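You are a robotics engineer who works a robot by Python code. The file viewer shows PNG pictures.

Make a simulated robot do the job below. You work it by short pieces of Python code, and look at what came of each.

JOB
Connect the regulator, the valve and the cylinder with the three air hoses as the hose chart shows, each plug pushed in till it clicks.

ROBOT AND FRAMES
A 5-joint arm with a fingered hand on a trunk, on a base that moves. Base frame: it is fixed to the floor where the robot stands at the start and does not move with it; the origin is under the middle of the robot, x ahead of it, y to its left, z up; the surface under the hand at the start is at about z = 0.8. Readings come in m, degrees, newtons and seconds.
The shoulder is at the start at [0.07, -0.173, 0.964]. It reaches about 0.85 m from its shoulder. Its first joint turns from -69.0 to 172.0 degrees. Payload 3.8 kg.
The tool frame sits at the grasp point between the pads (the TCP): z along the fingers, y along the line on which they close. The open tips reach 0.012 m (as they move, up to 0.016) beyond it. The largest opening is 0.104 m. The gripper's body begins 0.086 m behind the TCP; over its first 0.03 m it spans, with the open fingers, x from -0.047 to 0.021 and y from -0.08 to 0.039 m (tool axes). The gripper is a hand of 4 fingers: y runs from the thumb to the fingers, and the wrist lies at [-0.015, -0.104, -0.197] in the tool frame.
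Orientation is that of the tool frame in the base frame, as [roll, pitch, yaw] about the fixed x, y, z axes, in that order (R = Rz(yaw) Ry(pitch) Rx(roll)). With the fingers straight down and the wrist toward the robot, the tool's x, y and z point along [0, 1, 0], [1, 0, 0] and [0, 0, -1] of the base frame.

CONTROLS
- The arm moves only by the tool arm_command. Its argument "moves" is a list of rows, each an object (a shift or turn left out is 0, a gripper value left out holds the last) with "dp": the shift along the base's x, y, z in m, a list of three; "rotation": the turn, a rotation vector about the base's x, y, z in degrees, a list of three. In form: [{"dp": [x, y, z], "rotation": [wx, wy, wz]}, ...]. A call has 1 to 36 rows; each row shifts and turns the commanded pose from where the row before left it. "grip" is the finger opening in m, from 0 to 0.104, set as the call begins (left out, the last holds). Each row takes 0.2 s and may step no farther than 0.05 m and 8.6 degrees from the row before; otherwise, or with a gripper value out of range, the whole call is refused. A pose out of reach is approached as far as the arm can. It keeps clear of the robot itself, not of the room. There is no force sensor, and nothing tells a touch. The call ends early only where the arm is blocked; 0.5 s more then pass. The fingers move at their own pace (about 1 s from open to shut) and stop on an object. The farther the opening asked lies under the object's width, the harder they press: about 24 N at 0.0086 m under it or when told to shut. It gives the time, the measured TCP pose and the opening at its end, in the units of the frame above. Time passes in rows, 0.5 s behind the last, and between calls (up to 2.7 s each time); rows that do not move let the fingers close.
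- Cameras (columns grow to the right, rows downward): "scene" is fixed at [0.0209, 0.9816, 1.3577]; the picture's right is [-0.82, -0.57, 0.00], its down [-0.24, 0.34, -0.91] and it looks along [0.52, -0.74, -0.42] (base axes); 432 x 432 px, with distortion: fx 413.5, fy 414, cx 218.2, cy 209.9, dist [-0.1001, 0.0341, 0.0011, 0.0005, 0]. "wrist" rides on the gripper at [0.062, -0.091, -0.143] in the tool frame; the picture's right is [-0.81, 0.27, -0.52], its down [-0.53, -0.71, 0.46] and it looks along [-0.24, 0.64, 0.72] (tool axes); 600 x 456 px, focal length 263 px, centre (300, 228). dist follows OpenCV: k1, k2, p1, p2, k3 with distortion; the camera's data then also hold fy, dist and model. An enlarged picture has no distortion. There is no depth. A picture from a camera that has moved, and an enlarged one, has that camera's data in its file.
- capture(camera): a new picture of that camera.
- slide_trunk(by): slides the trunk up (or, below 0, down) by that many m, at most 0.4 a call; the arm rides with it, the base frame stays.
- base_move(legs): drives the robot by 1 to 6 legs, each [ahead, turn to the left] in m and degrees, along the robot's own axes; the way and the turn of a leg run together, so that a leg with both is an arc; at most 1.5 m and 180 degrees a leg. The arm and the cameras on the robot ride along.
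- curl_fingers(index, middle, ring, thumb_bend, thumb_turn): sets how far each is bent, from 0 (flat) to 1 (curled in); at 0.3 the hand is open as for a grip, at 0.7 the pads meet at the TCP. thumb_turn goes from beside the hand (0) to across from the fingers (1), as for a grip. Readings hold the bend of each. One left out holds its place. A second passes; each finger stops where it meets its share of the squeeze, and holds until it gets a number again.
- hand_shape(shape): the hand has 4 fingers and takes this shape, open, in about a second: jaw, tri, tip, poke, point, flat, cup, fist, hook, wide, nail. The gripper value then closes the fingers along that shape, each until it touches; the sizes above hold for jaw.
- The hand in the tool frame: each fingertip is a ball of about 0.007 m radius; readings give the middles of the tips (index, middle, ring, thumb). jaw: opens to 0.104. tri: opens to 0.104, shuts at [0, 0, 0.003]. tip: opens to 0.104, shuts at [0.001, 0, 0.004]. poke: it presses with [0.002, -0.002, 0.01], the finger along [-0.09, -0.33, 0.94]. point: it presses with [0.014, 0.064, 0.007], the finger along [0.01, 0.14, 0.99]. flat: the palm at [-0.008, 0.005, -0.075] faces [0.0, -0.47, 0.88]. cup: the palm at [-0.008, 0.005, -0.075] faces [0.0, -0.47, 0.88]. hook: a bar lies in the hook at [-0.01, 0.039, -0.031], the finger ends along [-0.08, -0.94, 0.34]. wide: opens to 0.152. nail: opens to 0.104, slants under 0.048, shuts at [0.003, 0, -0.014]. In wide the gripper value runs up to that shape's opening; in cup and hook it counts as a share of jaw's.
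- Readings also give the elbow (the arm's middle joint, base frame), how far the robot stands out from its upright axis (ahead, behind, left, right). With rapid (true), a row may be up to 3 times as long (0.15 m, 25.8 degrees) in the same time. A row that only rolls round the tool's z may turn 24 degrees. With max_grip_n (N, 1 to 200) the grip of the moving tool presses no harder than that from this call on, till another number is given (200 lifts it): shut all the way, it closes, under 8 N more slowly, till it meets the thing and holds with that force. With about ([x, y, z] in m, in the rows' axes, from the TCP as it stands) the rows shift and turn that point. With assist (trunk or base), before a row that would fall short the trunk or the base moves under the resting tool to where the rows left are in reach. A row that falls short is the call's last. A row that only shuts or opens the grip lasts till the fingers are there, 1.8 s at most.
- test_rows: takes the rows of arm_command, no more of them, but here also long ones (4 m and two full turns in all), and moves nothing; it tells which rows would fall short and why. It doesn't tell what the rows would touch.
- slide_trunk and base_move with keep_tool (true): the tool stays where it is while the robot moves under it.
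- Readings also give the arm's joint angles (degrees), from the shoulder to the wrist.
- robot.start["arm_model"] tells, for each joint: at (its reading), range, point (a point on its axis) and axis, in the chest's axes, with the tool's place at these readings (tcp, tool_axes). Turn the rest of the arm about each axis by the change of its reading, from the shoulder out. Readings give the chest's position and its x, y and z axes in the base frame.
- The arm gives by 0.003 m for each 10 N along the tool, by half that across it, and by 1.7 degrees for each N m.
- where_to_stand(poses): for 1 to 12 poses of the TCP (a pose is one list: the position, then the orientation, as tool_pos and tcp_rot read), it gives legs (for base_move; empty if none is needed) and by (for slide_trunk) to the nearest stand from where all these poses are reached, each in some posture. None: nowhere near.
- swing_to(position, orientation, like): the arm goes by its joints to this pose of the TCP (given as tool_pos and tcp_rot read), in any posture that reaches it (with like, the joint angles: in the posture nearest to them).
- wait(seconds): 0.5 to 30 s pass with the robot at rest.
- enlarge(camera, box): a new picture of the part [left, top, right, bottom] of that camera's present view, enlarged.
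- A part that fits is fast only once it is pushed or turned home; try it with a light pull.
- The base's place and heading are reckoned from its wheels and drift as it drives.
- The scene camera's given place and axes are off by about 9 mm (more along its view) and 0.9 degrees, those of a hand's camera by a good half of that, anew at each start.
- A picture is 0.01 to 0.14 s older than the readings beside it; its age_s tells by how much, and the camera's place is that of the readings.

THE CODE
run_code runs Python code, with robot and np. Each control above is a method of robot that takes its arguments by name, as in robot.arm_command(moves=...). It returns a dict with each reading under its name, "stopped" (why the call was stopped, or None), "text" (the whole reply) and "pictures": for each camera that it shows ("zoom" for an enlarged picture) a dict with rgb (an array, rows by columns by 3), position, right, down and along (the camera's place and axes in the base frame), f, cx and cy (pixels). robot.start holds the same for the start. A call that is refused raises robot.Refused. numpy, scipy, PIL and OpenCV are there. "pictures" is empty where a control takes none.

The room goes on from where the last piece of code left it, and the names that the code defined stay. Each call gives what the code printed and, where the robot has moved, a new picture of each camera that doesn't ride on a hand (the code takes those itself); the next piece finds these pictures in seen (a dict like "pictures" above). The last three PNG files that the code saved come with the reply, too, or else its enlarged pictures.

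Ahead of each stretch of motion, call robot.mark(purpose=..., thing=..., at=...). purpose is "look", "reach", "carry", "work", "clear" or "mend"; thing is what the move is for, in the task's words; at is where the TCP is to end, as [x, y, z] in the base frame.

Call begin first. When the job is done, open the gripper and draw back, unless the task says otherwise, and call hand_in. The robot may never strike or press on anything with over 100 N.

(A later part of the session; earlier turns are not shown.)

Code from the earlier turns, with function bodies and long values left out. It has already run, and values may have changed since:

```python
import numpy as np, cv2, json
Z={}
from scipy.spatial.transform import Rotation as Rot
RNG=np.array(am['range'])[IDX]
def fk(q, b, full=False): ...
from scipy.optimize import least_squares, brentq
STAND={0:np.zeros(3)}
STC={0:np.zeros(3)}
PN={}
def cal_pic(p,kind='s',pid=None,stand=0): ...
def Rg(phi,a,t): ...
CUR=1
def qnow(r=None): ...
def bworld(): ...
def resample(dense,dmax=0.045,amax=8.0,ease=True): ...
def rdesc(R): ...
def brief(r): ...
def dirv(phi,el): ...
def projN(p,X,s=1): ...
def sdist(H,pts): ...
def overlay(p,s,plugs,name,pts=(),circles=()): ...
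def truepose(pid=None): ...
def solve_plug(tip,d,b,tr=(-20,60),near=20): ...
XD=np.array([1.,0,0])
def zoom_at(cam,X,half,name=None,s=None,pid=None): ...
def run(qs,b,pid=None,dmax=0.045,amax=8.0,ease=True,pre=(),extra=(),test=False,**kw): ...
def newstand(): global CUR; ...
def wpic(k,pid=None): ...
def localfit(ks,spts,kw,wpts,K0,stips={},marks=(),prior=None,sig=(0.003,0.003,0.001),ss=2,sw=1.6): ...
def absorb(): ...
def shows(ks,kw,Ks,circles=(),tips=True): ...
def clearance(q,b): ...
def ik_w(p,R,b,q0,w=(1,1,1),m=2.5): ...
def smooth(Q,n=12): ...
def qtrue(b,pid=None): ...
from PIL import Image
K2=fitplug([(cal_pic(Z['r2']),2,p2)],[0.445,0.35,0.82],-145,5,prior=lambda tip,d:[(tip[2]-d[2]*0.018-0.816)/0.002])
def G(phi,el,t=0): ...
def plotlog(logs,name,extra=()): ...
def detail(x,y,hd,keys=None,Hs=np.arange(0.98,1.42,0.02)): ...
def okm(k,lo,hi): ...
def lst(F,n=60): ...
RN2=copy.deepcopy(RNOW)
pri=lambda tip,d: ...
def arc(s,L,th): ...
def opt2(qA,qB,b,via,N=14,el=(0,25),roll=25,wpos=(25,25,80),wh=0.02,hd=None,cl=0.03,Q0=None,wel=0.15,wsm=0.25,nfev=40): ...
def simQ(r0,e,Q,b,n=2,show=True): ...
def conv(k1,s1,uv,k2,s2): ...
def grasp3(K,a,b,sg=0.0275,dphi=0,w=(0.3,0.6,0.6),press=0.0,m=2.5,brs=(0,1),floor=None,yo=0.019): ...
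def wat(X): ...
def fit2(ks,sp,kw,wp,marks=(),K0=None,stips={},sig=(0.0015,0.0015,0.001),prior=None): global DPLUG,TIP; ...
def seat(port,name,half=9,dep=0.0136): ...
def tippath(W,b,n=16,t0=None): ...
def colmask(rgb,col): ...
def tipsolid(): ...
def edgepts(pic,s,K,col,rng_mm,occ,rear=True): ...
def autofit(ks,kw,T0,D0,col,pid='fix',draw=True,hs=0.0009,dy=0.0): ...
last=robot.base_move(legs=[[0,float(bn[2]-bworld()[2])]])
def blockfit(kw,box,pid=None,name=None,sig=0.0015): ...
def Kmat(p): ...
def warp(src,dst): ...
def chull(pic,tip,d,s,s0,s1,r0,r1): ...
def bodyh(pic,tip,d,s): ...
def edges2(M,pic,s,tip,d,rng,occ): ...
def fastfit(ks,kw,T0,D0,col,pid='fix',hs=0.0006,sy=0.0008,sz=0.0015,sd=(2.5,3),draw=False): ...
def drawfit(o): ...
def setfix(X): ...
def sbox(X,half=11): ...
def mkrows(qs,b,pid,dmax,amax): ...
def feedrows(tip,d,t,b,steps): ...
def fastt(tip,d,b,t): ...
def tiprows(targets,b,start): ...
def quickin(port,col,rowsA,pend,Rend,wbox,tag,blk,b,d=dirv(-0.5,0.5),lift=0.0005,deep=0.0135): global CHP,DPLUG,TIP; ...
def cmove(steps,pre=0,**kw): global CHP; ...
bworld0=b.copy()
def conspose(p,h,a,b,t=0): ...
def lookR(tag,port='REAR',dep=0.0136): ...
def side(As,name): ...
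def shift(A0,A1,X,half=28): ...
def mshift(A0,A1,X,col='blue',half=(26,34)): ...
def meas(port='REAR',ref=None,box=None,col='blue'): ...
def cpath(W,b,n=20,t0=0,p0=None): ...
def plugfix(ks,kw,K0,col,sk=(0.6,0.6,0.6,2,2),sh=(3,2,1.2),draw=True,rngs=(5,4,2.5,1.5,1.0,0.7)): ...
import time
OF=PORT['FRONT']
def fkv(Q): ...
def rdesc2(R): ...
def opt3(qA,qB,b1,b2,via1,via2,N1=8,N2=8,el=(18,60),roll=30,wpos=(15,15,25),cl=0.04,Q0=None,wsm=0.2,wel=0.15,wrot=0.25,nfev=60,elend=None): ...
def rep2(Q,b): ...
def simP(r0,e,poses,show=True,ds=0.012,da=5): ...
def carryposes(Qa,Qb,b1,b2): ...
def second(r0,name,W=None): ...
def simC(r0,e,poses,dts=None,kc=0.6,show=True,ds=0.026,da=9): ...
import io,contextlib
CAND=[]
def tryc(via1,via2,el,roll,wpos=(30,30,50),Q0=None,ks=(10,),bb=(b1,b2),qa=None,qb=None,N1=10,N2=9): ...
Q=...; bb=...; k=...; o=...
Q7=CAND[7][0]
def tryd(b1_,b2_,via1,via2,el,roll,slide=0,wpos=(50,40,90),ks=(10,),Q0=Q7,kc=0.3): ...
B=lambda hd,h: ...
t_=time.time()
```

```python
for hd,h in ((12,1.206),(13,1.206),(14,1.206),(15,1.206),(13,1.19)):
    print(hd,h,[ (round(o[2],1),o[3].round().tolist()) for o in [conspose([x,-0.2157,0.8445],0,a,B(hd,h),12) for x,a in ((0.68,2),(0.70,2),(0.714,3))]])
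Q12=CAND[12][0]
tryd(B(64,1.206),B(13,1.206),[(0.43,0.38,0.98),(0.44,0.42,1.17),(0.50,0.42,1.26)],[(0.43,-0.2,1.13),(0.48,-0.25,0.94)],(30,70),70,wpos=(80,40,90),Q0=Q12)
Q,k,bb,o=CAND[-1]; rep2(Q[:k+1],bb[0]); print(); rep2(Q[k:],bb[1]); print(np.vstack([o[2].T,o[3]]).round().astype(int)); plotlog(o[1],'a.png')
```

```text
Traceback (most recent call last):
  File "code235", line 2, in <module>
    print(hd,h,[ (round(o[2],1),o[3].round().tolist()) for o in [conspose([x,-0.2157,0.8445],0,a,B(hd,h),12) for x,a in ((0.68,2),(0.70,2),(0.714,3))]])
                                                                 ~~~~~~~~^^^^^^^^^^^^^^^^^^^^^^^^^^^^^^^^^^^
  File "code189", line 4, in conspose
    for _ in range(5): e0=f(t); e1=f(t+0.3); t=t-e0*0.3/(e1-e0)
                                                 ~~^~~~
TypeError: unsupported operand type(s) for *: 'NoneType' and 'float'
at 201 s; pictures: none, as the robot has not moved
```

```python
def cp(x,a,b):
    try:
        o=conspose([x,-0.2157,0.8445],0,a,b,10); return (round(float(o[2]),1),o[3].round().astype(int).tolist())
    except Exception: return None
for hd,h in ((12,1.206),(13,1.206),(14,1.206),(15,1.206),(16,1.206),(18,1.206),(12,1.18),(14,1.18)):
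    print(hd,h,[cp(x,a,B(hd,h)) for x,a in ((0.68,2),(0.70,0),(0.70,3),(0.714,0),(0.714,4))])
```

```text
12 1.206 [(13.0, [47, 35, 47, -92, 77]), None, (17.0, [56, 35, 32, -85, 75]), None, None]
13 1.206 [(11.6, [46, 36, 49, -93, 78]), None, (15.4, [54, 36, 36, -86, 76]), None, None]
14 1.206 [(10.3, [44, 37, 51, -94, 79]), None, (13.9, [52, 37, 39, -87, 77]), None, (18.8, [62, 36, 21, -79, 74])]
15 1.206 [(8.9, [43, 38, 52, -94, 80]), (17.0, [58, 38, 28, -85, 73]), (12.4, [50, 38, 41, -88, 78]), None, (15.9, [57, 37, 29, -82, 76])]
16 1.206 [(7.6, [41, 39, 54, -94, 80]), (14.8, [54, 39, 32, -87, 74]), (10.9, [48, 39, 43, -89, 79]), None, (14.0, [54, 38, 33, -84, 77])]
18 1.206 [(4.8, [38, 41, 56, -95, 82]), (11.3, [49, 40, 38, -89, 76]), (8.0, [44, 41, 47, -90, 80]), None, (10.7, [49, 40, 39, -86, 79])]
12 1.18 [(12.8, [48, 36, 51, -97, 76]), None, (16.5, [56, 35, 38, -90, 75]), None, None]
14 1.18 [(10.0, [45, 38, 54, -97, 78]), (17.9, [59, 37, 31, -89, 72]), (13.5, [52, 37, 43, -92, 76]), None, (16.7, [58, 37, 32, -86, 75])]
at 201 s; pictures: none, as the robot has not moved
```

```python
for h in (1.17,1.206,1.245):
    print(h,[(hd,next((a for a in range(-14,12) if (lambda o:o is not None and o[1][2]>15)(cp(0.705,a,B(hd,h)))),None)) for hd in (14,16,18,20,22,24,28)])
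t_=time.time()
tryd(B(64,1.206),B(20,1.206),[(0.43,0.38,0.98),(0.44,0.42,1.18),(0.50,0.42,1.28)],[(0.42,-0.16,1.16),(0.46,-0.22,0.96)],(30,70),70,wpos=(90,30,90),Q0=Q12)
tryd(B(70,1.245),B(21,1.245),[(0.43,0.38,0.98),(0.44,0.42,1.18),(0.50,0.42,1.28)],[(0.42,-0.16,1.16),(0.46,-0.22,0.96)],(30,70),70,wpos=(90,30,90),Q0=Q12)
tryd(B(64,1.206),B(20,1.206),[(0.43,0.38,0.98),(0.44,0.42,1.18),(0.50,0.42,1.28)],[(0.46,-0.24,1.16),(0.50,-0.30,0.96)],(35,70),70,wpos=(70,70,90),Q0=Q12)
for i,n_ in zip((-3,-2,-1),'abc'): plotlog(CAND[i][3][1],n_+'.png'); print(np.vstack([CAND[i][3][2].T,CAND[i][3][3]]).round().astype(int)[:,-16:])
print(time.time()-t_)
```

```text
1.17 [(14, 1), (16, -2), (18, -2), (20, -3), (22, -5), (24, -6), (28, -8)]
1.206 [(14, 2), (16, 0), (18, -1), (20, -3), (22, -3), (24, -5), (28, -7)]
1.245 [(14, 4), (16, 3), (18, 2), (20, 0), (22, -1), (24, -2), (28, -5)]
Traceback (most recent call last):
  File "code237", line 4, in <module>
    tryd(B(64,1.206),B(20,1.206),[(0.43,0.38,0.98),(0.44,0.42,1.18),(0.50,0.42,1.28)],[(0.42,-0.16,1.16),(0.46,-0.22,0.96)],(30,70),70,wpos=(90,30,90),Q0=Q12)
                                                                                                                                                          ^^^
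NameError: name 'Q12' is not defined
at 201 s; pictures: none, as the robot has not moved
```

```python
Q12=CAND[12][0]; DPLUG=np.array([np.cos(np.radians(4)),0,np.sin(np.radians(4))]); TIP=np.array([0,0,0.003])+DPLUG*0.0295
for hd in (62,64,66,68,70,72):
    for h in np.arange(1.12,1.30,0.005):
        g_=grasp3(K2,15.6,B(hd,h),sg=0.0295)
        if abs(g_[3][2])<0.9 and g_[4]<0.3: print(hd,round(h,3),g_[2].round(),g_[3],g_[4])
def tryd(b1_,b2_,via1,via2,el,roll,wpos=(50,40,90),ks=(10,),Q0=Q7,kc=0.3):
    qa=grasp3(K2,15.6,b1_,sg=0.0295)[2]; o=solve_plug(OF-XD*0.012,dirv(3,1),b2_,tr=(-16,24),near=0); qb=o[1]
    with contextlib.redirect_stdout(io.StringIO()):
        Qa,Qb=opt3(qa,qb,b1_,b2_,via1,via2,N1=10,N2=9,wpos=wpos,el=el,roll=roll,Q0=Q0,nfev=30)
    Q=Qa+Qb[1:]
    for k in ks:
        P=carryposes(Q[:k+1],Q[k:],b1_,b2_)
        print(len(CAND),'k',k,'roll at port',round(o[0],1),[ (fk(Q[i],b1_ if i<=k else b2_)[0].round(2).tolist(),np.round(rdesc2(fk(Q[i],b1_ if i<=k else b2_)[1])).tolist()) for i in (10,12,14,16)])
        o2=simC(RN2,1,P,show=False,kc=kc,ds=0.018,da=6); CAND.append((Q,k,(b1_,b2_),o2)); print('  end M',o2[2][-1].round(),'bend at',o2[0].nodes()[14].round(2))
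t_=time.time()
tryd(B(66,1.206),B(19,1.206),[(0.43,0.38,0.98),(0.44,0.42,1.18),(0.50,0.42,1.28)],[(0.42,-0.16,1.16),(0.46,-0.22,0.96)],(30,70),70,wpos=(90,30,90),Q0=Q12)
tryd(B(70,1.23),B(19,1.23),[(0.43,0.38,0.98),(0.44,0.42,1.18),(0.50,0.42,1.28)],[(0.42,-0.16,1.16),(0.46,-0.22,0.96)],(30,70),70,wpos=(90,30,90),Q0=Q12)
tryd(B(66,1.206),B(19,1.206),[(0.43,0.38,0.98),(0.44,0.42,1.18),(0.50,0.42,1.28)],[(0.46,-0.24,1.16),(0.50,-0.30,0.96)],(35,70),70,wpos=(70,70,90),Q0=Q12)
for i,n_ in zip((-3,-2,-1),'abc'): plotlog(CAND[i][3][1],n_+'.png'); print(np.vstack([CAND[i][3][2].T,CAND[i][3][3]]).round().astype(int)[:,-16:])
print(time.time()-t_)
```

```text
62 1.18 [-56. 119. 101.  34.  75.] [-147.4   15.5    0.1] 0.0
Traceback (most recent call last):
  File "code238", line 4, in <module>
    g_=grasp3(K2,15.6,B(hd,h),sg=0.0295)
  File "code134", line 19, in grasp3
    p,RR=fk(best.x,b); return p,RR,best.x,np.round(rdesc(RR),1),round(best.cost,2)
            ^^^^^^
AttributeError: 'NoneType' object has no attribute 'x'
at 201 s; pictures: none, as the robot has not moved
```

```python
for hd in (62,64,66,68,70,72):
    for h in np.arange(1.12,1.30,0.005):
        try: g_=grasp3(K2,15.6,B(hd,h),sg=0.0295)
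        except Exception: continue
        if abs(g_[3][2])<0.9 and g_[4]<0.3: print(hd,round(h,3),g_[2].round(),g_[3],g_[4])
def tryd(b1_,b2_,via1,via2,el,roll,wpos=(50,40,90),ks=(10,),Q0=Q7,kc=0.3):
    qa=grasp3(K2,15.6,b1_,sg=0.0295)[2]; o=solve_plug(OF-XD*0.012,dirv(3,1),b2_,tr=(-16,24),near=0); qb=o[1]
    with contextlib.redirect_stdout(io.StringIO()):
        Qa,Qb=opt3(qa,qb,b1_,b2_,via1,via2,N1=10,N2=9,wpos=wpos,el=el,roll=roll,Q0=Q0,nfev=30)
    Q=Qa+Qb[1:]
    for k in ks:
        P=carryposes(Q[:k+1],Q[k:],b1_,b2_)
        print(len(CAND),'k',k,'roll at port',round(o[0],1),[ (fk(Q[i],b1_ if i<=k else b2_)[0].round(2).tolist(),np.round(rdesc2(fk(Q[i],b1_ if i<=k else b2_)[1])).tolist()) for i in (10,12,14,16)])
        o2=simC(RN2,1,P,show=False,kc=kc,ds=0.018,da=6); CAND.append((Q,k,(b1_,b2_),o2)); print('  end M',o2[2][-1].round(),'bend at',o2[0].nodes()[14].round(2))
t_=time.time()
tryd(B(66,1.206),B(19,1.206),[(0.43,0.38,0.98),(0.44,0.42,1.18),(0.50,0.42,1.28)],[(0.42,-0.16,1.16),(0.46,-0.22,0.96)],(30,70),70,wpos=(90,30,90),Q0=Q12)
tryd(B(70,1.23),B(19,1.23),[(0.43,0.38,0.98),(0.44,0.42,1.18),(0.50,0.42,1.28)],[(0.42,-0.16,1.16),(0.46,-0.22,0.96)],(30,70),70,wpos=(90,30,90),Q0=Q12)
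tryd(B(66,1.206),B(19,1.206),[(0.43,0.38,0.98),(0.44,0.42,1.18),(0.50,0.42,1.28)],[(0.46,-0.24,1.16),(0.50,-0.30,0.96)],(35,70),70,wpos=(70,70,90),Q0=Q12)
for i,n_ in zip((-3,-2,-1),'abc'): plotlog(CAND[i][3][1],n_+'.png'); print(np.vstack([CAND[i][3][2].T,CAND[i][3][3]]).round().astype(int)[:,-16:])
print(time.time()-t_)
```

```text
62 1.18 [-56. 119. 101.  34.  75.] [-147.4   15.5    0.1] 0.0
64 1.195 [-58. 115. 100.  34.  73.] [-147.3   15.8   -0.4] 0.0
66 1.21 [-59. 112.  99.  34.  72.] [-147.3   15.7   -0.3] 0.0
68 1.225 [-61. 110.  98.  33.  70.] [-147.4   15.5    0.3] 0.0
70 1.235 [-62. 107.  96.  33.  69.] [-147.3   15.8   -0.4] 0.0
72 1.245 [-63. 104.  95.  34.  68.] [-147.2   16.    -0.7] 0.0
72 1.25 [-63. 104.  96.  31.  67.] [-147.8   14.7    0.6] 0.02
15 k 10 roll at port -0.0 [([0.56, 0.53, 1.28], [141.0, 26.0, -66.0]), ([0.59, -0.12, 1.2], [49.0, 20.0, -56.0]), ([0.56, -0.13, 1.04], [43.0, 11.0, -41.0]), ([0.5, -0.16, 0.93], [33.0, 7.0, -30.0])]
  rows 46 max My 13.3 max M 14.5 creep max/end 8.2 -3.5 other end [0.563 0.162 0.809] [72.  0.]
  end M [ -2.   6. -10.] bend at [ 0.43 -0.19  0.8 ]
16 k 10 roll at port 0.8 [([0.55, 0.56, 1.27], [138.0, 26.0, -62.0]), ([0.59, -0.12, 1.19], [48.0, 20.0, -53.0]), ([0.54, -0.13, 1.04], [41.0, 13.0, -38.0]), ([0.49, -0.16, 0.94], [29.0, 9.0, -28.0])]
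  rows 46 max My 13.3 max M 14.6 creep max/end 8.4 -4.0 other end [0.561 0.164 0.809] [73.  0.]
  end M [ -2.   6. -10.] bend at [ 0.43 -0.19  0.8 ]
17 k 10 roll at port -0.0 [([0.55, 0.53, 1.28], [143.0, 28.0, -66.0]), ([0.6, -0.14, 1.21], [45.0, 23.0, -57.0]), ([0.59, -0.26, 1.07], [22.0, 13.0, -49.0]), ([0.54, -0.3, 0.95], [8.0, 7.0, -38.0])]
  rows 50 max My 11.6 max M 13.1 creep max/end 8.4 -4.6 other end [0.528 0.124 0.809] [73.  0.]
  end M [-2.  3. -8.] bend at [ 0.39 -0.22  0.81]
[[  1   2   2   2   2   2   2   3   3   3   4   4   3   2  -1  -2]
 [ -6  -6  -6  -6  -6  -2   1   4   6   8   9  10  12  13  10   6]
 [-11 -11 -11 -10 -10  -8  -7  -6  -6  -4  -3  -2  -3  -5 -10 -10]
 [ -7  -7  -7  -8  -8  -8  -8  -8  -8  -7  -7  -6  -5  -4  -4  -3]]
[[  1   2   2   2   2   2   2   2   3   3   4   4   3   2  -1  -2]
 [ -7  -6  -6  -6  -6  -3   1   3   4   7   8  10  12  13  10   6]
 [-12 -11 -10 -10 -10  -8  -7  -7  -7  -5  -4  -2  -3  -6 -10 -10]
 [ -7  -7  -8  -8  -8  -8  -8  -8  -8  -8  -7  -6  -6  -5  -4  -4]]
[[  2   2   2   2   2   3   3   3   4   4   4   4   2   0  -2  -2]
 [ -5  -5  -5  -4  -4  -3   0   3   5   7   9  10  12  10   5   3]
 [-11 -11 -11 -11 -11 -10  -9  -8  -7  -5  -3  -3  -5  -9  -9  -8]
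 [ -7  -7  -8  -8  -8  -8  -8  -8  -8  -7  -7  -6  -6  -5  -5  -5]]
56.97662377357483
at 201 s; pictures: a.png, b.png, c.png
```

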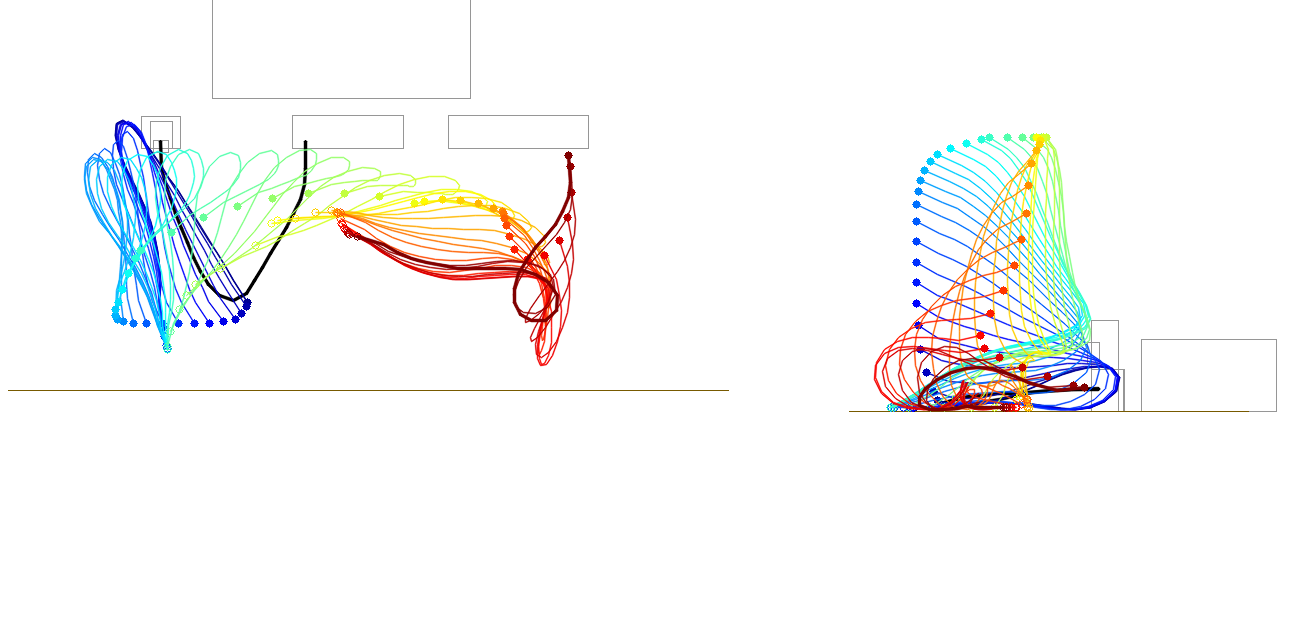

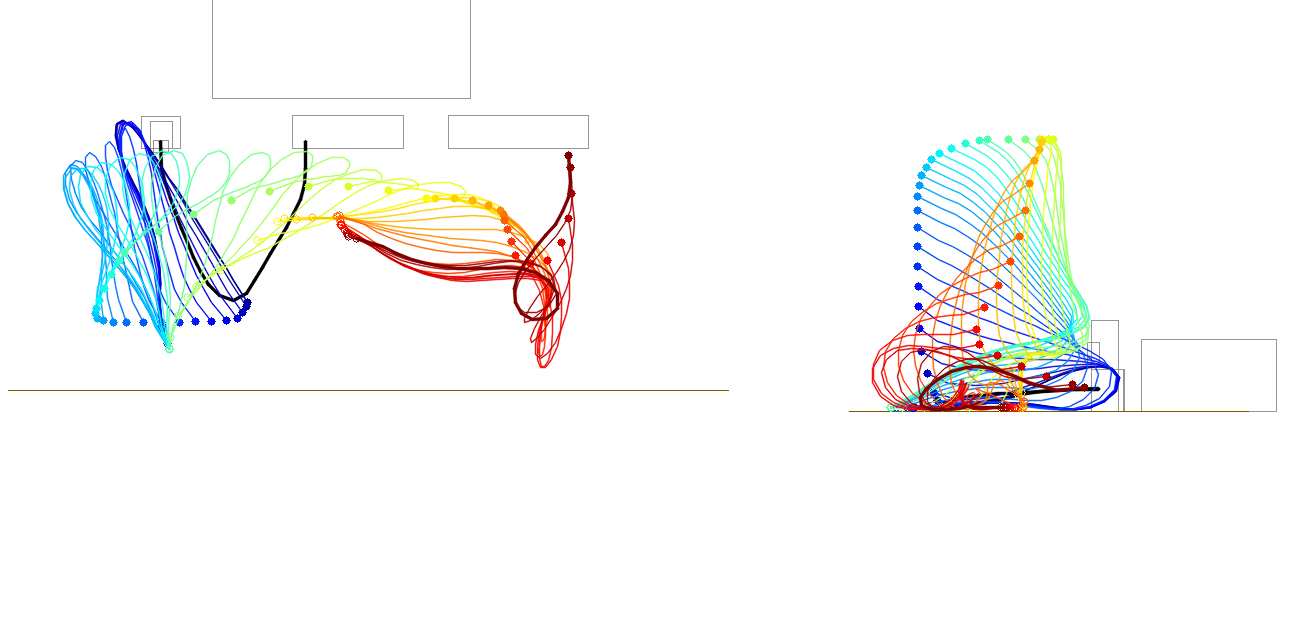

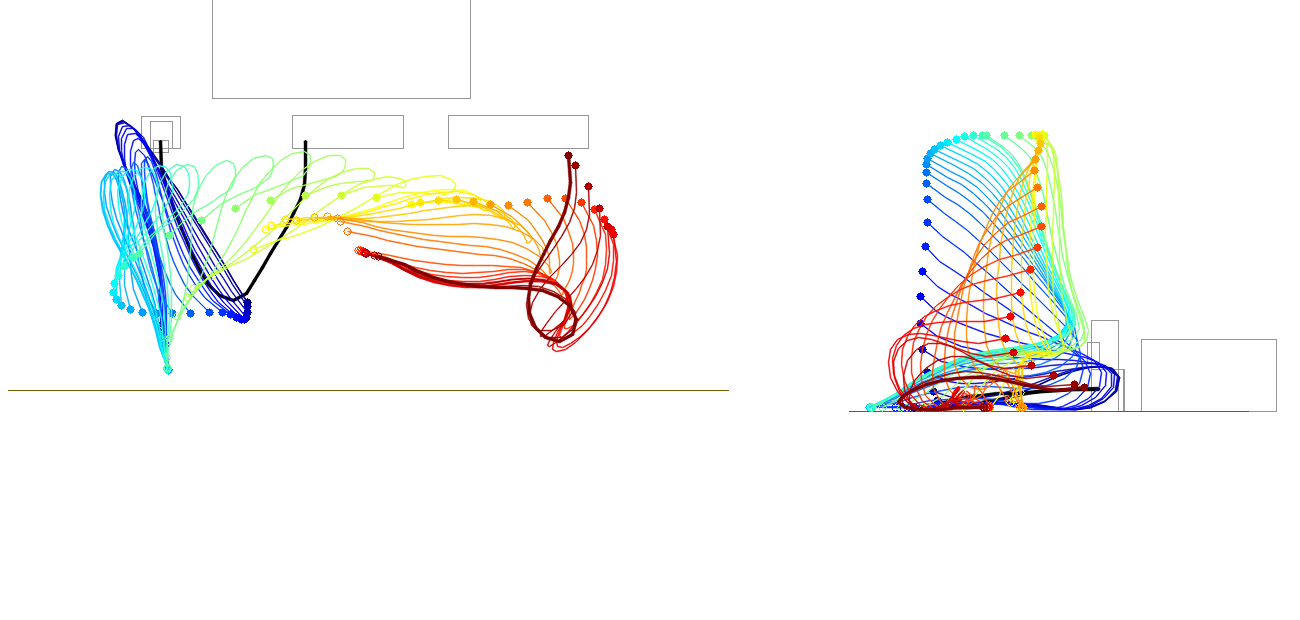

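```python
b1=B(66,1.21); b2=B(19,1.21); b=bworld(); print(b,bworld0)
g=grasp3(K2,15.6,b1,sg=0.0295); qH=ik_w(g[0]+[0,0,0.03],g[1],b1,g[2]); print(qH,fk(qH,b1)[0],rdesc2(fk(qH,b1)[1]))
b=bworld0; q0=qtrue(b); pH=fk(qH,b)[0]; print(q0,pH)
Q=opt2(q0,qH,b,[(0.62,0.17,0.96),(0.58,0.19,1.02),(0.52,0.19,1.0)],N=12,el=(-10,40),roll=45,wpos=(15,15,25),cl=0.05)
rep2(Q,b)
for f in (0.33,0.66,1): rep2([qH],b+(np.r_[b1[:3],b[3]]-b)*f)
print(len(resample([fk(q,b) for q in smooth(Q,4)],0.045,8)))
```

```text
[ 0.0182  0.2057 38.8855  1.3254] [ 0.0178  0.205  38.8855  1.3262]
[-57.5294 112.5175  94.3174  46.5189  74.4289] [0.47   0.3738 0.8476] (np.float64(-143.65001173084255), np.float64(21.84106119468401), np.float64(-4.777491562118221))
[  19.6529   28.2808   83.5524 -111.5449  120.9473] [0.4971 0.1492 0.9638]
cost 10.9
[  20.   28.   84. -112.  121.] [0.661 0.16  0.889] [-2.  9. 11.] elbow [0.38 0.07 1.05] clear 0.049
[  12.   34.   92. -100.  118.] [0.686 0.136 0.904] [10. 19.  9.] elbow [0.36 0.02 1.06] clear 0.024
[  4.  40. 100. -88. 114.] [0.703 0.128 0.931] [26. 28.  3.] elbow [ 0.35 -0.02  1.07] clear 0.038
[ -4.  47. 106. -74. 111.] [0.71  0.141 0.962] [47. 34. -5.] elbow [ 0.34 -0.07  1.09] clear 0.05
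[-11.  53. 110. -59. 108.] [0.699 0.163 0.979] [ 68.  35. -14.] elbow [ 0.34 -0.1   1.12] clear 0.069
[-18.  60. 113. -44. 105.] [0.678 0.191 0.992] [ 89.  33. -20.] elbow [ 0.34 -0.13  1.15] clear 0.092
[-24.  67. 114. -29. 102.] [0.648 0.217 1.001] [108.  30. -23.] elbow [ 0.35 -0.14  1.19] clear 0.118
[-29.  74. 114. -14.  99.] [0.613 0.233 1.004] [125.  26. -24.] elbow [ 0.37 -0.15  1.23] clear 0.139
[-34.  81. 112.  -1.  95.] [0.579 0.237 1.   ] [139.  23. -22.] elbow [ 0.39 -0.15  1.27] clear 0.159
[-38.  88. 110.  11.  91.] [0.549 0.231 0.994] [152.  21. -19.] elbow [ 0.4  -0.14  1.3 ] clear 0.174
[-43.  95. 107.  21.  87.] [0.527 0.216 0.987] [163.  20. -16.] elbow [ 0.42 -0.12  1.33] clear 0.168
[-47. 101. 103.  31.  83.] [0.513 0.195 0.979] [172.  19. -12.] elbow [ 0.44 -0.1   1.35] clear 0.161
[-52. 107.  99.  39.  79.] [0.503 0.172 0.971] [-179.   20.   -8.] elbow [ 0.46 -0.08  1.36] clear 0.154
[-58. 113.  94.  47.  74.] [0.497 0.149 0.964] [-171.   22.   -5.] elbow [ 0.47 -0.05  1.37] clear 0.148
[-58. 113.  94.  47.  74.] [0.5   0.224 0.964] [-162.   22.   -5.] elbow [0.51 0.03 1.37] clear 0.148
[-58. 113.  94.  47.  74.] [0.491 0.299 0.964] [-153.   22.   -5.] elbow [0.53 0.1  1.37] clear 0.148
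[-58. 113.  94.  47.  74.] [0.47  0.374 0.964] [-144.   22.   -5.] elbow [0.54 0.19 1.37] clear 0.148
26
at 201 s; pictures: none, as the robot has not moved
```

```python
Q=opt2(q0,qH,b,[(0.63,0.16,0.96),(0.60,0.19,1.01),(0.53,0.20,1.0)],N=12,el=(-10,42),roll=45,wpos=(40,15,30),cl=0.065,Q0=Q)
rep2(Q,b)
S=smooth(Q,4); print(min(clearance(q,b).min() for q in S))
if min(clearance(q,b).min() for q in S)>0.03:
    robot.mark(purpose='reach',thing='red hose plug',at=wat(g[0]))
    PN.pop('fix',None); r=run(S,b,None,dmax=0.045,amax=8.2)
```

```text
cost 8.2
[  20.   28.   84. -112.  121.] [0.661 0.16  0.889] [-2.  9. 11.] elbow [0.38 0.07 1.05] clear 0.049
[  10.   32.   97. -104.  116.] [0.659 0.152 0.904] [12. 17. 10.] elbow [0.35 0.03 1.05] clear 0.049
[  1.  36. 108. -97. 112.] [0.65  0.151 0.926] [27. 23.  5.] elbow [ 0.33 -0.02  1.05] clear 0.063
[ -7.  42. 117. -88. 107.] [0.638 0.156 0.951] [45. 26. -2.] elbow [ 0.32 -0.06  1.07] clear 0.086
[-14.  49. 123. -78. 103.] [0.628 0.167 0.973] [63. 26. -9.] elbow [ 0.32 -0.1   1.1 ] clear 0.11
[-20.  57. 127. -67. 100.] [0.618 0.184 0.992] [ 82.  23. -16.] elbow [ 0.33 -0.13  1.14] clear 0.131
[-25.  65. 128. -55.  96.] [0.607 0.204 1.003] [ 99.  19. -20.] elbow [ 0.35 -0.14  1.19] clear 0.147
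[-30.  74. 127. -42.  93.] [0.592 0.222 1.005] [115.  14. -21.] elbow [ 0.37 -0.15  1.23] clear 0.16
[-34.  81. 125. -27.  90.] [0.571 0.237 1.002] [130.  11. -20.] elbow [ 0.39 -0.15  1.27] clear 0.174
[-38.  89. 121. -12.  87.] [0.548 0.242 0.995] [145.  10. -18.] elbow [ 0.41 -0.14  1.3 ] clear 0.175
[-41.  95. 116.   3.  84.] [0.529 0.235 0.987] [159.  10. -14.] elbow [ 0.42 -0.12  1.33] clear 0.168
[-46. 102. 110.  18.  81.] [0.515 0.215 0.977] [170.  12. -11.] elbow [ 0.44 -0.1   1.35] clear 0.159
[-51. 107. 102.  32.  78.] [0.505 0.184 0.968] [-180.   16.   -7.] elbow [ 0.46 -0.07  1.37] clear 0.151
[-58. 113.  94.  47.  74.] [0.497 0.149 0.964] [-171.   22.   -5.] elbow [ 0.47 -0.05  1.37] clear 0.148
0.04750074041787013
26 rows: every row is in reach
stopped None | t 206.4 | world [0.4973 0.1484 0.9626] [-170.5   21.9   -4.3] | open 0.0291 | q [-57.8 112.7  94.3  46.6  74.2] | h 1.3256
   tips [[0.0087, 0.0217, 0.0038], [-0.0082, 0.0214, 0.0026], [-0.0249, -0.0071, -0.056], [0.0004, -0.0218, 0.0033]] [0.59, 0.6, 0.95, 0.58, 1.0]
   meas-cmd [ 0.1882 -0.78   -1.2451] [-0.1583  0.0478  0.3491]
at 206 s; pictures: scene
```

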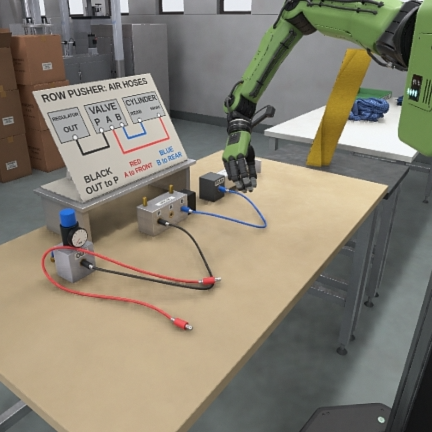

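```python
t0=last['time_s']; hd0=last['robot x, y, heading']; w0=time.time()
last=robot.base_move(legs=[[0,66-bworld()[2]]]); print('turn took',last['time_s']-t0,time.time()-w0,hd0,last['robot x, y, heading'],last['stopped']); t0=last['time_s']
last=robot.slide_trunk(by=1.21-last['chest position'][2]); print('slide took',last['time_s']-t0); newstand(); brief(last); print(bworld(),CUR,STAND[CUR])
c=K2[0]-K2[1]*0.025
Z['sp1']=zoom_at('scene',c+[0,0,0.014],30); Z['wp1']=zoom_at('wrist',c,60)
PN.pop('fix',None); shows('sp1','wp1',[K2])
```

```text
turn took 1.9000000000000057 3.196135997772217 [0.0234, 0.2046, 38.1] [0.0213, 0.2048, 64.7] None
slide took 1.8999999999999773
stopped None | t 210.2 | world [0.4718 0.3692 0.8477] [-144.    21.7   -4.2] | open 0.0291 | q [-57.9 112.8  94.3  46.3  74.2] | h 1.213
   tips [[0.0087, 0.0217, 0.0038], [-0.0082, 0.0214, 0.0026], [-0.0249, -0.0071, -0.056], [0.0004, -0.0218, 0.0033]] [0.59, 0.6, 0.95, 0.58, 1.0]
[ 0.0176  0.2057 65.3855  1.213 ] 9 [-0.0047  0.0007  0.0137]
at 210 s; pictures: scene, a.png, b.png
```

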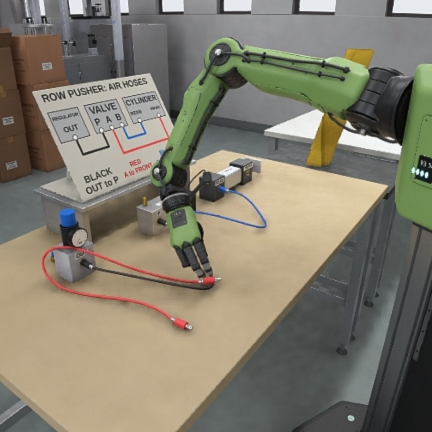

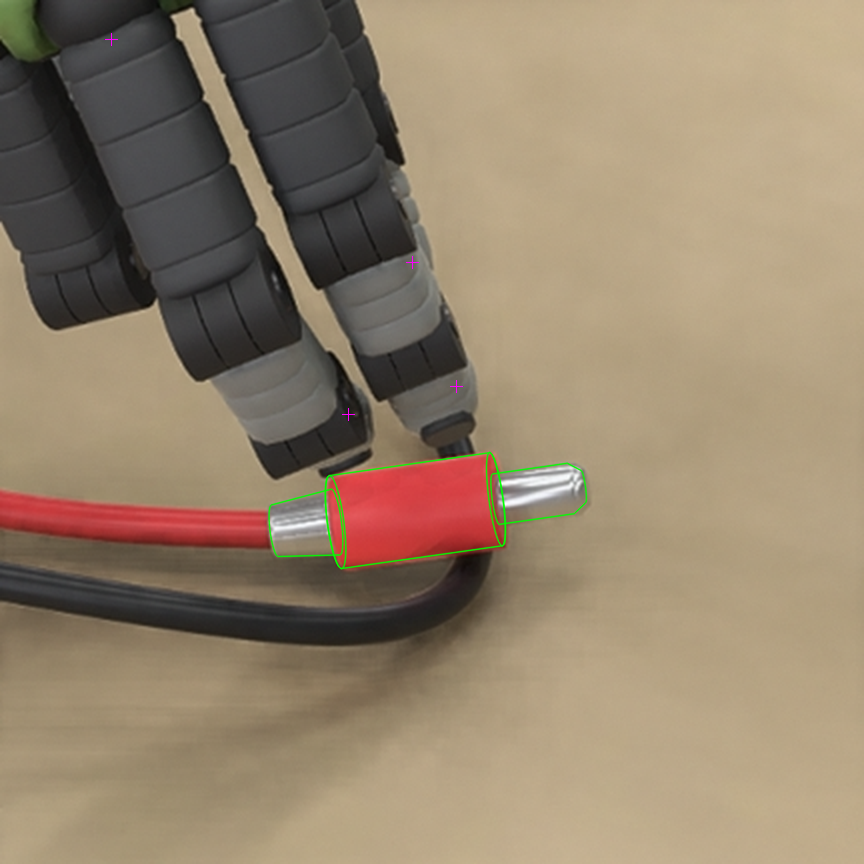

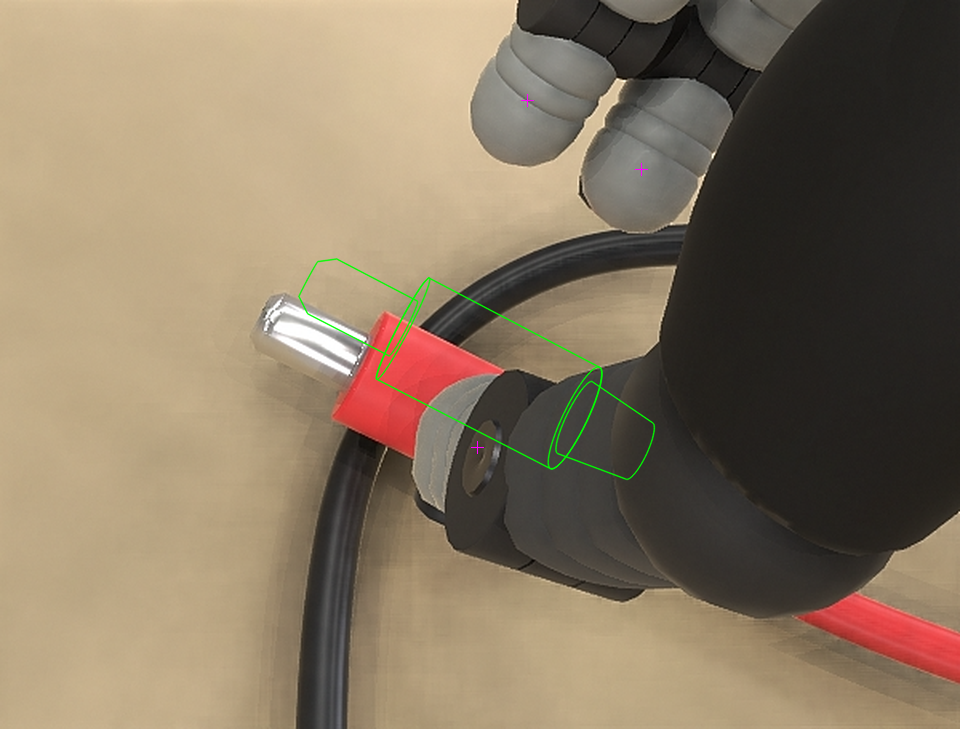

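```python
K=localfit('sp1',{},'wp1',{},K2) if False else None
PN.pop('fix',None); pw=wpic('wp1')
# rough start: tip and the two front corners of the body in the wrist picture
def rough(pw,K,uv_tip,s=1.6,sz=0.001):
    f=lambda x:np.r_[(projN(pw,K[0]-x/1000,s)[0]-uv_tip)/2,x[2]/(sz*1000)]
    return least_squares(f,np.zeros(3)).x/1000
dl=rough(pw,K2,np.array([262,319])); print(dl)
def plugfix2(ks,kw,K0,col,dl0,sk=(0.6,0.6,0.6,2,2),sh=(3,3,1.2),rngs=(3,2.5,1.5,1.0,0.7)):
    PN.pop('fix',None); pw=wpic(kw); occ=tipsolid(); V=[(pw,1.6,1,0.4)]+([(cal_pic(Z[ks]),2,0,0.6)] if ks else [])
    Ms=[cv2.GaussianBlur(colmask(v[0]['rgb'],col).astype(np.float32),(0,0),0.8) for v in V]
    d0=K0[1]; x0=np.r_[K0[0]*1000,np.degrees([np.arctan2(d0[1],d0[0]),np.arcsin(d0[2])]),dl0[:2]*1000,0]; x=x0.copy(); x[7]=dl0[2]*1000; sg=np.r_[sk,sh]
    un=lambda x:(x[:3]/1000,dirv(x[3],x[4]),x[5:]/1000)
    def f(x):
        T,D,dl=un(x); r=[(x-x0)/sg]
        for (pic,s,u,g_),e in zip(V,E):
            if len(e): tip=T-u*dl; mm=((tip-pic['position'])@pic['along'])/pic['f']/s*1000; r.append((sdist(bodyh(pic,tip,D,s),e)*mm-0.05)/g_)
        return np.concatenate(r)
    for rng in rngs:
        T,D,dl=un(x); E=[edges2(M,pic,s,T-u*dl,D,rng,[(X+(1-u)*dl,r) for X,r in occ]) for M,(pic,s,u,_) in zip(Ms,V)]
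        x=least_squares(f,x,loss='soft_l1',f_scale=1.5).x
    T,D,dl=un(x); r=f(x); print('tip',T,'phi,el',x[3:5].round(1),'hand fix',x[5:].round(2),'n',[len(e) for e in E],'rms',np.sqrt((r[8:]**2).mean()).round(2))
    setfix(truepose()[0]+dl)
    for (pic,s,u,_),e,name in zip(V,E,('b.png','a.png')):
        overlay(pic,s,[(T-u*dl,D)],name,pts=[truepose()[0]+(1-u)*dl+truepose()[1]@np.array(f_) for f_ in last['fingertips']]); im=np.array(Image.open(name))
        for w in e: cv2.circle(im,(int(w[0]),int(w[1])),2,(255,255,0),-1)
        Image.fromarray(im).save(name)
    return T,D
KR=plugfix2('sp1','wp1',K2,'red',dl,sk=(1.5,1.5,1.5,3,3))
for k_ in STAND: print(k_,(STAND[k_]*[1000,1000,57.3]).round(2),STC[k_].round(3))
```

```text
[-0.0017  0.0082 -0.    ]
tip [0.4443 0.3578 0.82  ] phi,el [-146.2   10.6] hand fix [-2.3   8.56 -0.51] n [36, 86] rms 0.29
0 [0. 0. 0.] [0. 0. 0.]
1 [-12.53   6.3    0.33] [0.016 0.539 0.   ]
2 [-0. -0. -0.] [0.014 0.539 0.   ]
3 [-12.94   7.29   0.33] [0.015 0.537 0.   ]
4 [ 0.  0. -0.] [0.014 0.539 0.   ]
5 [-2.69  1.42  0.79] [0.023 0.206 0.   ]
6 [-3.34  3.93  0.79] [0.022 0.205 0.   ]
7 [-3.95  0.93  0.79] [0.021 0.206 0.   ]
8 [-4.68  0.69  0.79] [0.022 0.206 0.   ]
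9 [-4.67  0.7   0.79] [0.022 0.205 0.   ]
at 210 s; pictures: b.png, a.png
```

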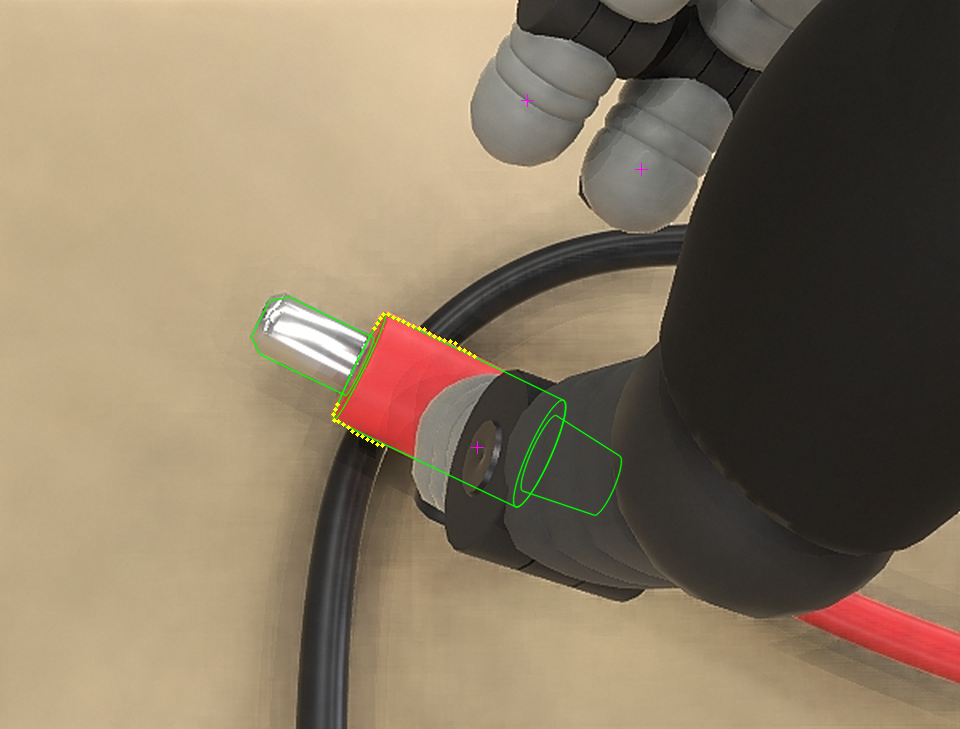

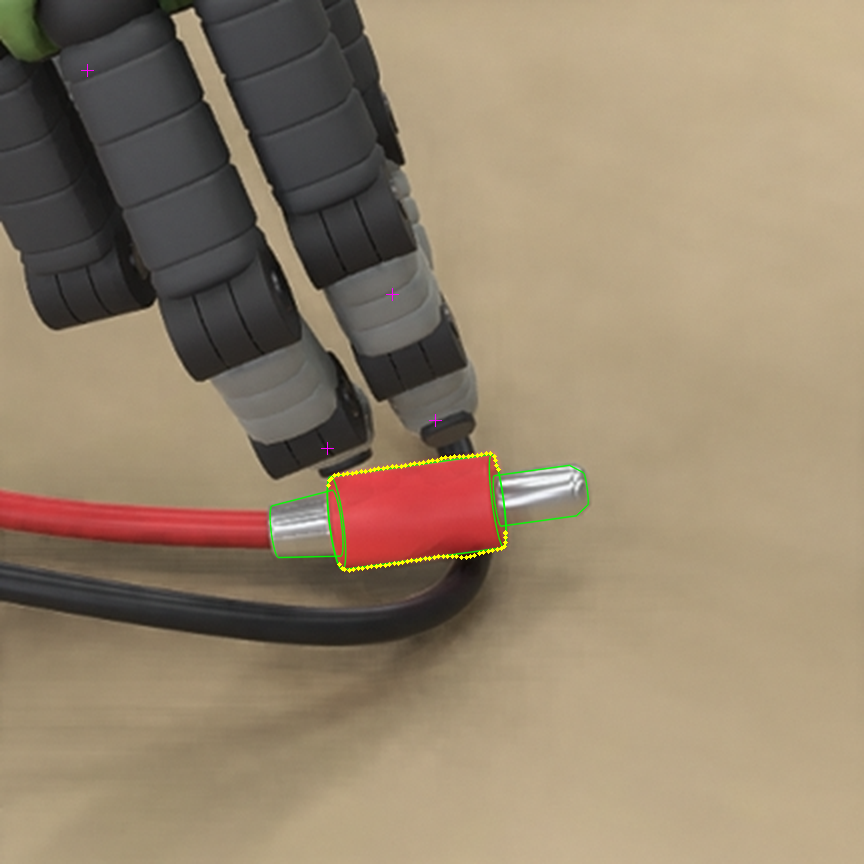

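```python
p,R=truepose('fix'); T=[p+R@np.array(f) for f in last['fingertips']]
Z['sp1b']=zoom_at('scene',(T[0]+T[1])/2+[0,0,0.002],15); pic=cal_pic(Z['sp1b'])
im=np.array(Image.fromarray(pic['rgb']).resize((864,864),Image.LANCZOS)).astype(float); im=(255*(im/255)**0.8).astype(np.uint8)
for X in T[:2]:
    u=projN(pic,X,2)[0]; r_=0.007*pic['f']*2/((X-pic['position'])@pic['along']); print(u,r_); cv2.circle(im,(int(u[0]),int(u[1])),int(r_),(255,0,255),1,cv2.LINE_AA)
Image.fromarray(im).save('a.png')
```

```text
[551.8326 411.6155] 94.12390736785136
[335.3949 467.6001] 93.88774265212075
at 210 s; pictures: a.png
```

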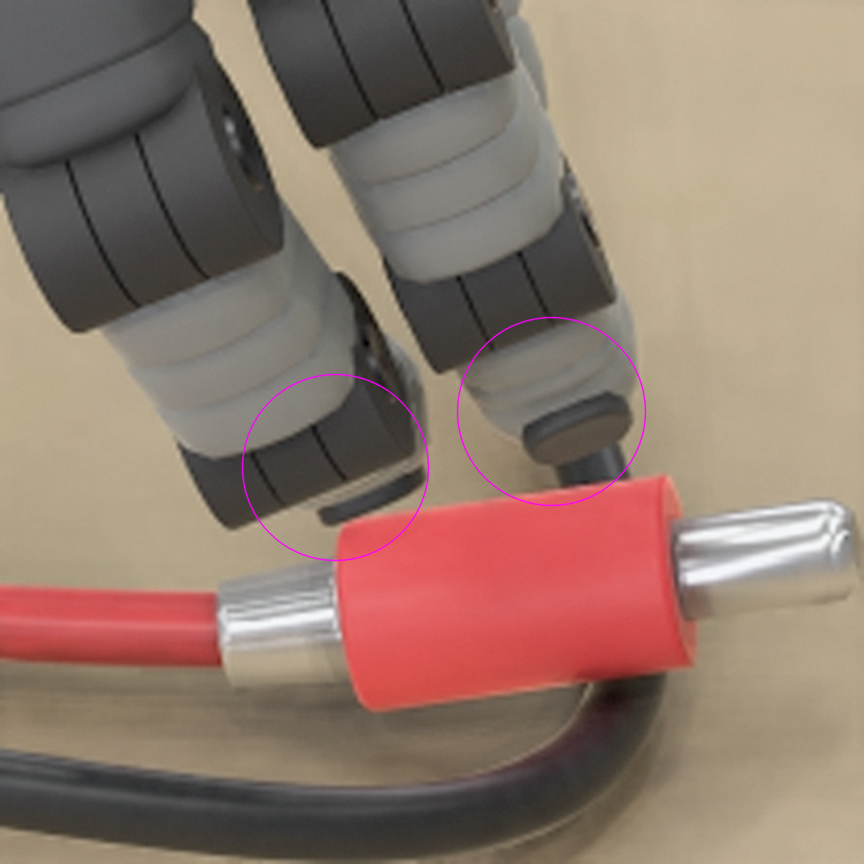

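```python
def jointfit(ks,kw,K0,col,dl0,stips=(),sk=(5,5,1.5,3,3),sh=(4,4,1.0),rngs=(2.5,1.5,1.0,0.7),zp=None):
    """stips: (picture key, finger index, uv at scale 2)"""
    PN.pop('fix',None); pw=wpic(kw); occ=tipsolid(); V=[(pw,1.6,1,0.4),(cal_pic(Z[ks]),2,0,0.6)]; p,R=truepose()
    Ms=[cv2.GaussianBlur(colmask(v[0]['rgb'],col).astype(np.float32),(0,0),0.8) for v in V]
    d0=K0[1]; x=np.r_[K0[0]*1000,np.degrees([np.arctan2(d0[1],d0[0]),np.arcsin(d0[2])]),np.array(dl0)*1000]; x0=x.copy(); x0[5:]=0; sg=np.r_[sk,sh]
    if zp: x0[2]=zp*1000
    un=lambda x:(x[:3]/1000,dirv(x[3],x[4]),x[5:]/1000); SP=[(cal_pic(Z[k]),i,np.array(uv)) for k,i,uv in stips]
    def f(x):
        T,D,dl=un(x); r=[(x-x0)/sg]
        for pic,i,uv in SP:
            X=p+dl+R@np.array(last['fingertips'][i]); r.append((projN(pic,X,2)[0]-uv)*((X-pic['position'])@pic['along'])/pic['f']/2*1000/0.6)
        for (pic,s,u,g_),e in zip(V,E):
            if len(e): tip=T-u*dl; mm=((tip-pic['position'])@pic['along'])/pic['f']/s*1000; r.append((sdist(bodyh(pic,tip,D,s),e)*mm-0.05)/g_/1.5)
        return np.concatenate(r)
    for rng in rngs:
        T,D,dl=un(x); E=[edges2(M,pic,s,T-u*dl,D,rng,[(X+(1-u)*dl,r) for X,r in occ]) for M,(pic,s,u,_) in zip(Ms,V)]
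        x=least_squares(f,x,loss='soft_l1',f_scale=3).x
    T,D,dl=un(x); r=f(x); print('tip',T,'phi,el',x[3:5].round(1),'hand fix',x[5:].round(2),'n',[len(e) for e in E],'priors',r[:8+2*len(SP)].round(1))
    setfix(truepose()[0]+dl)
    for (pic,s,u,_),e,name in zip(V,E,('b.png','a.png')):
        overlay(pic,s,[(T-u*dl,D)],name,pts=[p+(1-u)*dl+R@np.array(f_) for f_ in last['fingertips']]); im=np.array(Image.open(name))
        for w in e: cv2.circle(im,(int(w[0]),int(w[1])),2,(255,255,0),-1)
        Image.fromarray(im).save(name)
    return T,D
KR=jointfit('sp1','wp1',KR,'red',[-0.0023,0.0086,-0.0005],stips=[('sp1b',0,(543,349)),('sp1b',1,(333,408))],zp=0.8178)
pw=wpic('wp1','fix'); F=G(np.degrees(np.arctan2(KR[1][1],KR[1][0])),0)
def ray2z(pic,uv,s,z):
    d=pic['along']+pic['right']*(uv[0]/s-pic['cx'])/pic['f']+pic['down']*(uv[1]/s-pic['cy'])/pic['f']; return pic['position']+d*(z-pic['position'][2])/d[2]
for uv in [(325,680),(328,570),(345,480),(362,445),(440,335),(480,298),(540,265),(610,247),(675,243)]:
    X=ray2z(pw,uv,1.6,0.8045); print(uv,X.round(4),'s, left',((F.T@(X-KR[0]))[:2]*[-1000,1000]).round(1))
```

```text
tip [0.4467 0.3544 0.8171] phi,el [-145.9   10.4] hand fix [1.65 3.62 0.47] n [38, 86] priors [ 0.5 -0.7 -0.5  0.1 -0.1  0.4  0.9  0.5  0.6  0.5 -0.   0.1]
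(325, 680) [0.4855 0.3388 0.8045] s, left [23.3 34.6]
(328, 570) [0.4748 0.3467 0.8045] s, left [18.9 22.1]
(345, 480) [0.4663 0.3553 0.8045] s, left [16.7 10.2]
(362, 445) [0.4635 0.3599 0.8045] s, left [17.   4.8]
(440, 335) [0.4561 0.3786 0.8045] s, left [ 21.4 -14.8]
(480, 298) [0.4545 0.3872 0.8045] s, left [ 24.8 -22.8]
(540, 265) [0.4549 0.3982 0.8045] s, left [ 31.4 -31.7]
(610, 247) [0.4582 0.4094 0.8045] s, left [ 40.4 -39.1]
(675, 243) [0.4632 0.4186 0.8045] s, left [ 49.7 -43.9]
at 210 s; pictures: b.png, a.png
```

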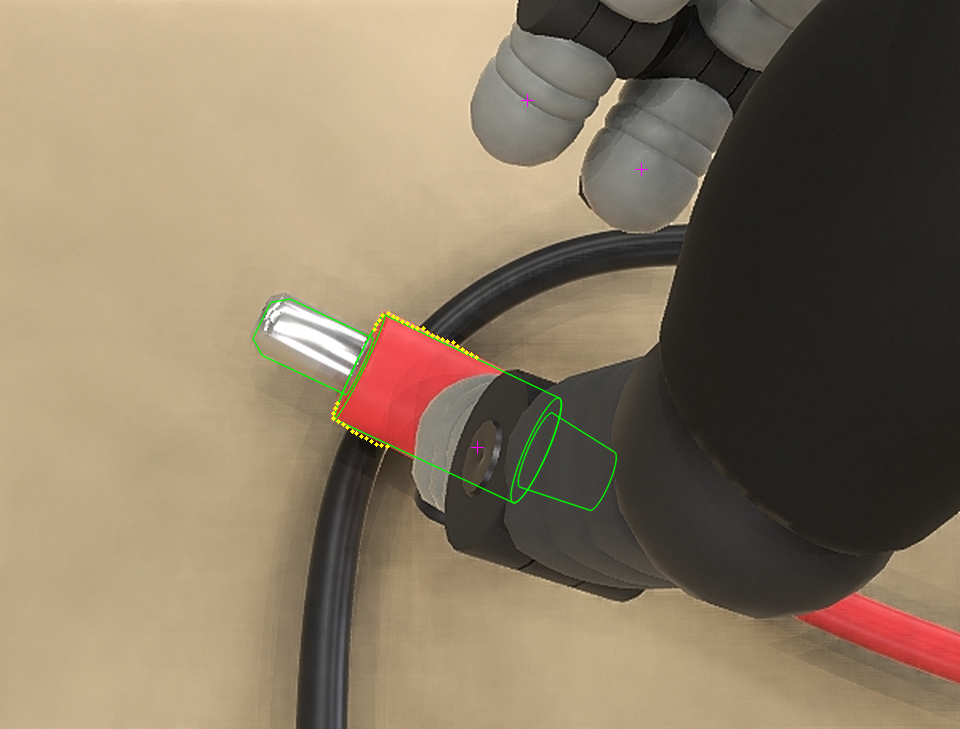

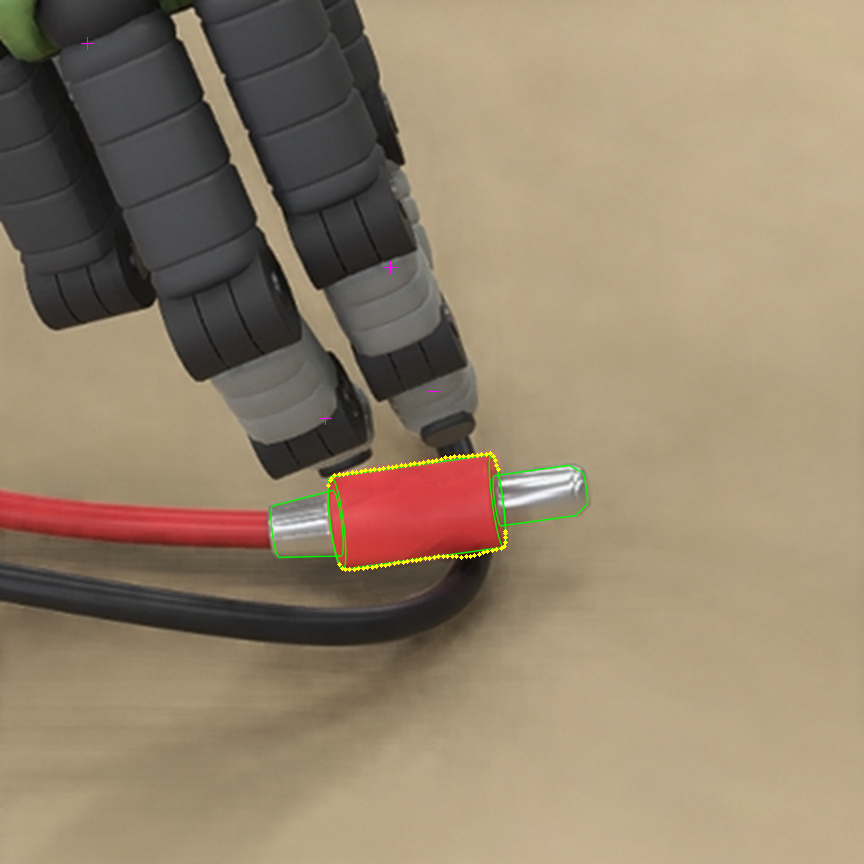

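```python
absorb(); print(PN['fix']); b1=bworld(); print(b1)
def grasp4(K,a,b,sg,cz,dphi=0,w=(0.3,0.6,0.6),m=2.5,cy=0.0,q0=None,t=0):
    tip,d=K; phi=np.degrees(np.arctan2(d[1],d[0]))+dphi; c=tip-d*sg; R=Rg(phi,a,t)
    def f(q):
        pp,RR=fk(q,b); e=np.degrees(Rot.from_matrix(R.T@RR).as_rotvec()); return np.r_[(pp+RR@np.array([0,cy,cz])-c)*3000,e*np.array(w)*0.3]
    lo,hi=RNG[:,0]+m,RNG[:,1]-m; lo[2]=20
    s=least_squares(f,np.clip(qnow() if q0 is None else q0,lo+1e-3,hi-1e-3),bounds=(lo,hi)); p,RR=fk(s.x,b); return p,RR,s.x,np.round(rdesc(RR),1),round(s.cost,2)
g=grasp4(KR,14.4,b1,0.0263,0.0028,t=-1.5,w=(0.5,0.4,0.8)); print(g[0],g[2:])
print('tip centres z',[(g[0]+g[1]@np.array(f))[2].round(4) for f in [(0.0087,0.0135,0.004),(-0.0083,0.0135,0.004),(0,-0.0135,0.003),(-0.0083,0.0215,0.0035),(0,-0.0215,0.0033)]])
```

```text
[0.     0.     0.0005 0.     0.     0.    ]
[ 0.0193  0.2093 65.3855  1.213 ]
[0.4687 0.3692 0.8151] (array([-59.8076, 111.4517,  99.9496,  32.4695,  67.9336]), array([-145.6,   13.8,   -1.3]), np.float64(0.0))
tip centres z [np.float64(0.8136), np.float64(0.8095), np.float64(0.8119), np.float64(0.8102), np.float64(0.8114)]
at 210 s; pictures: none, as the robot has not moved
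```

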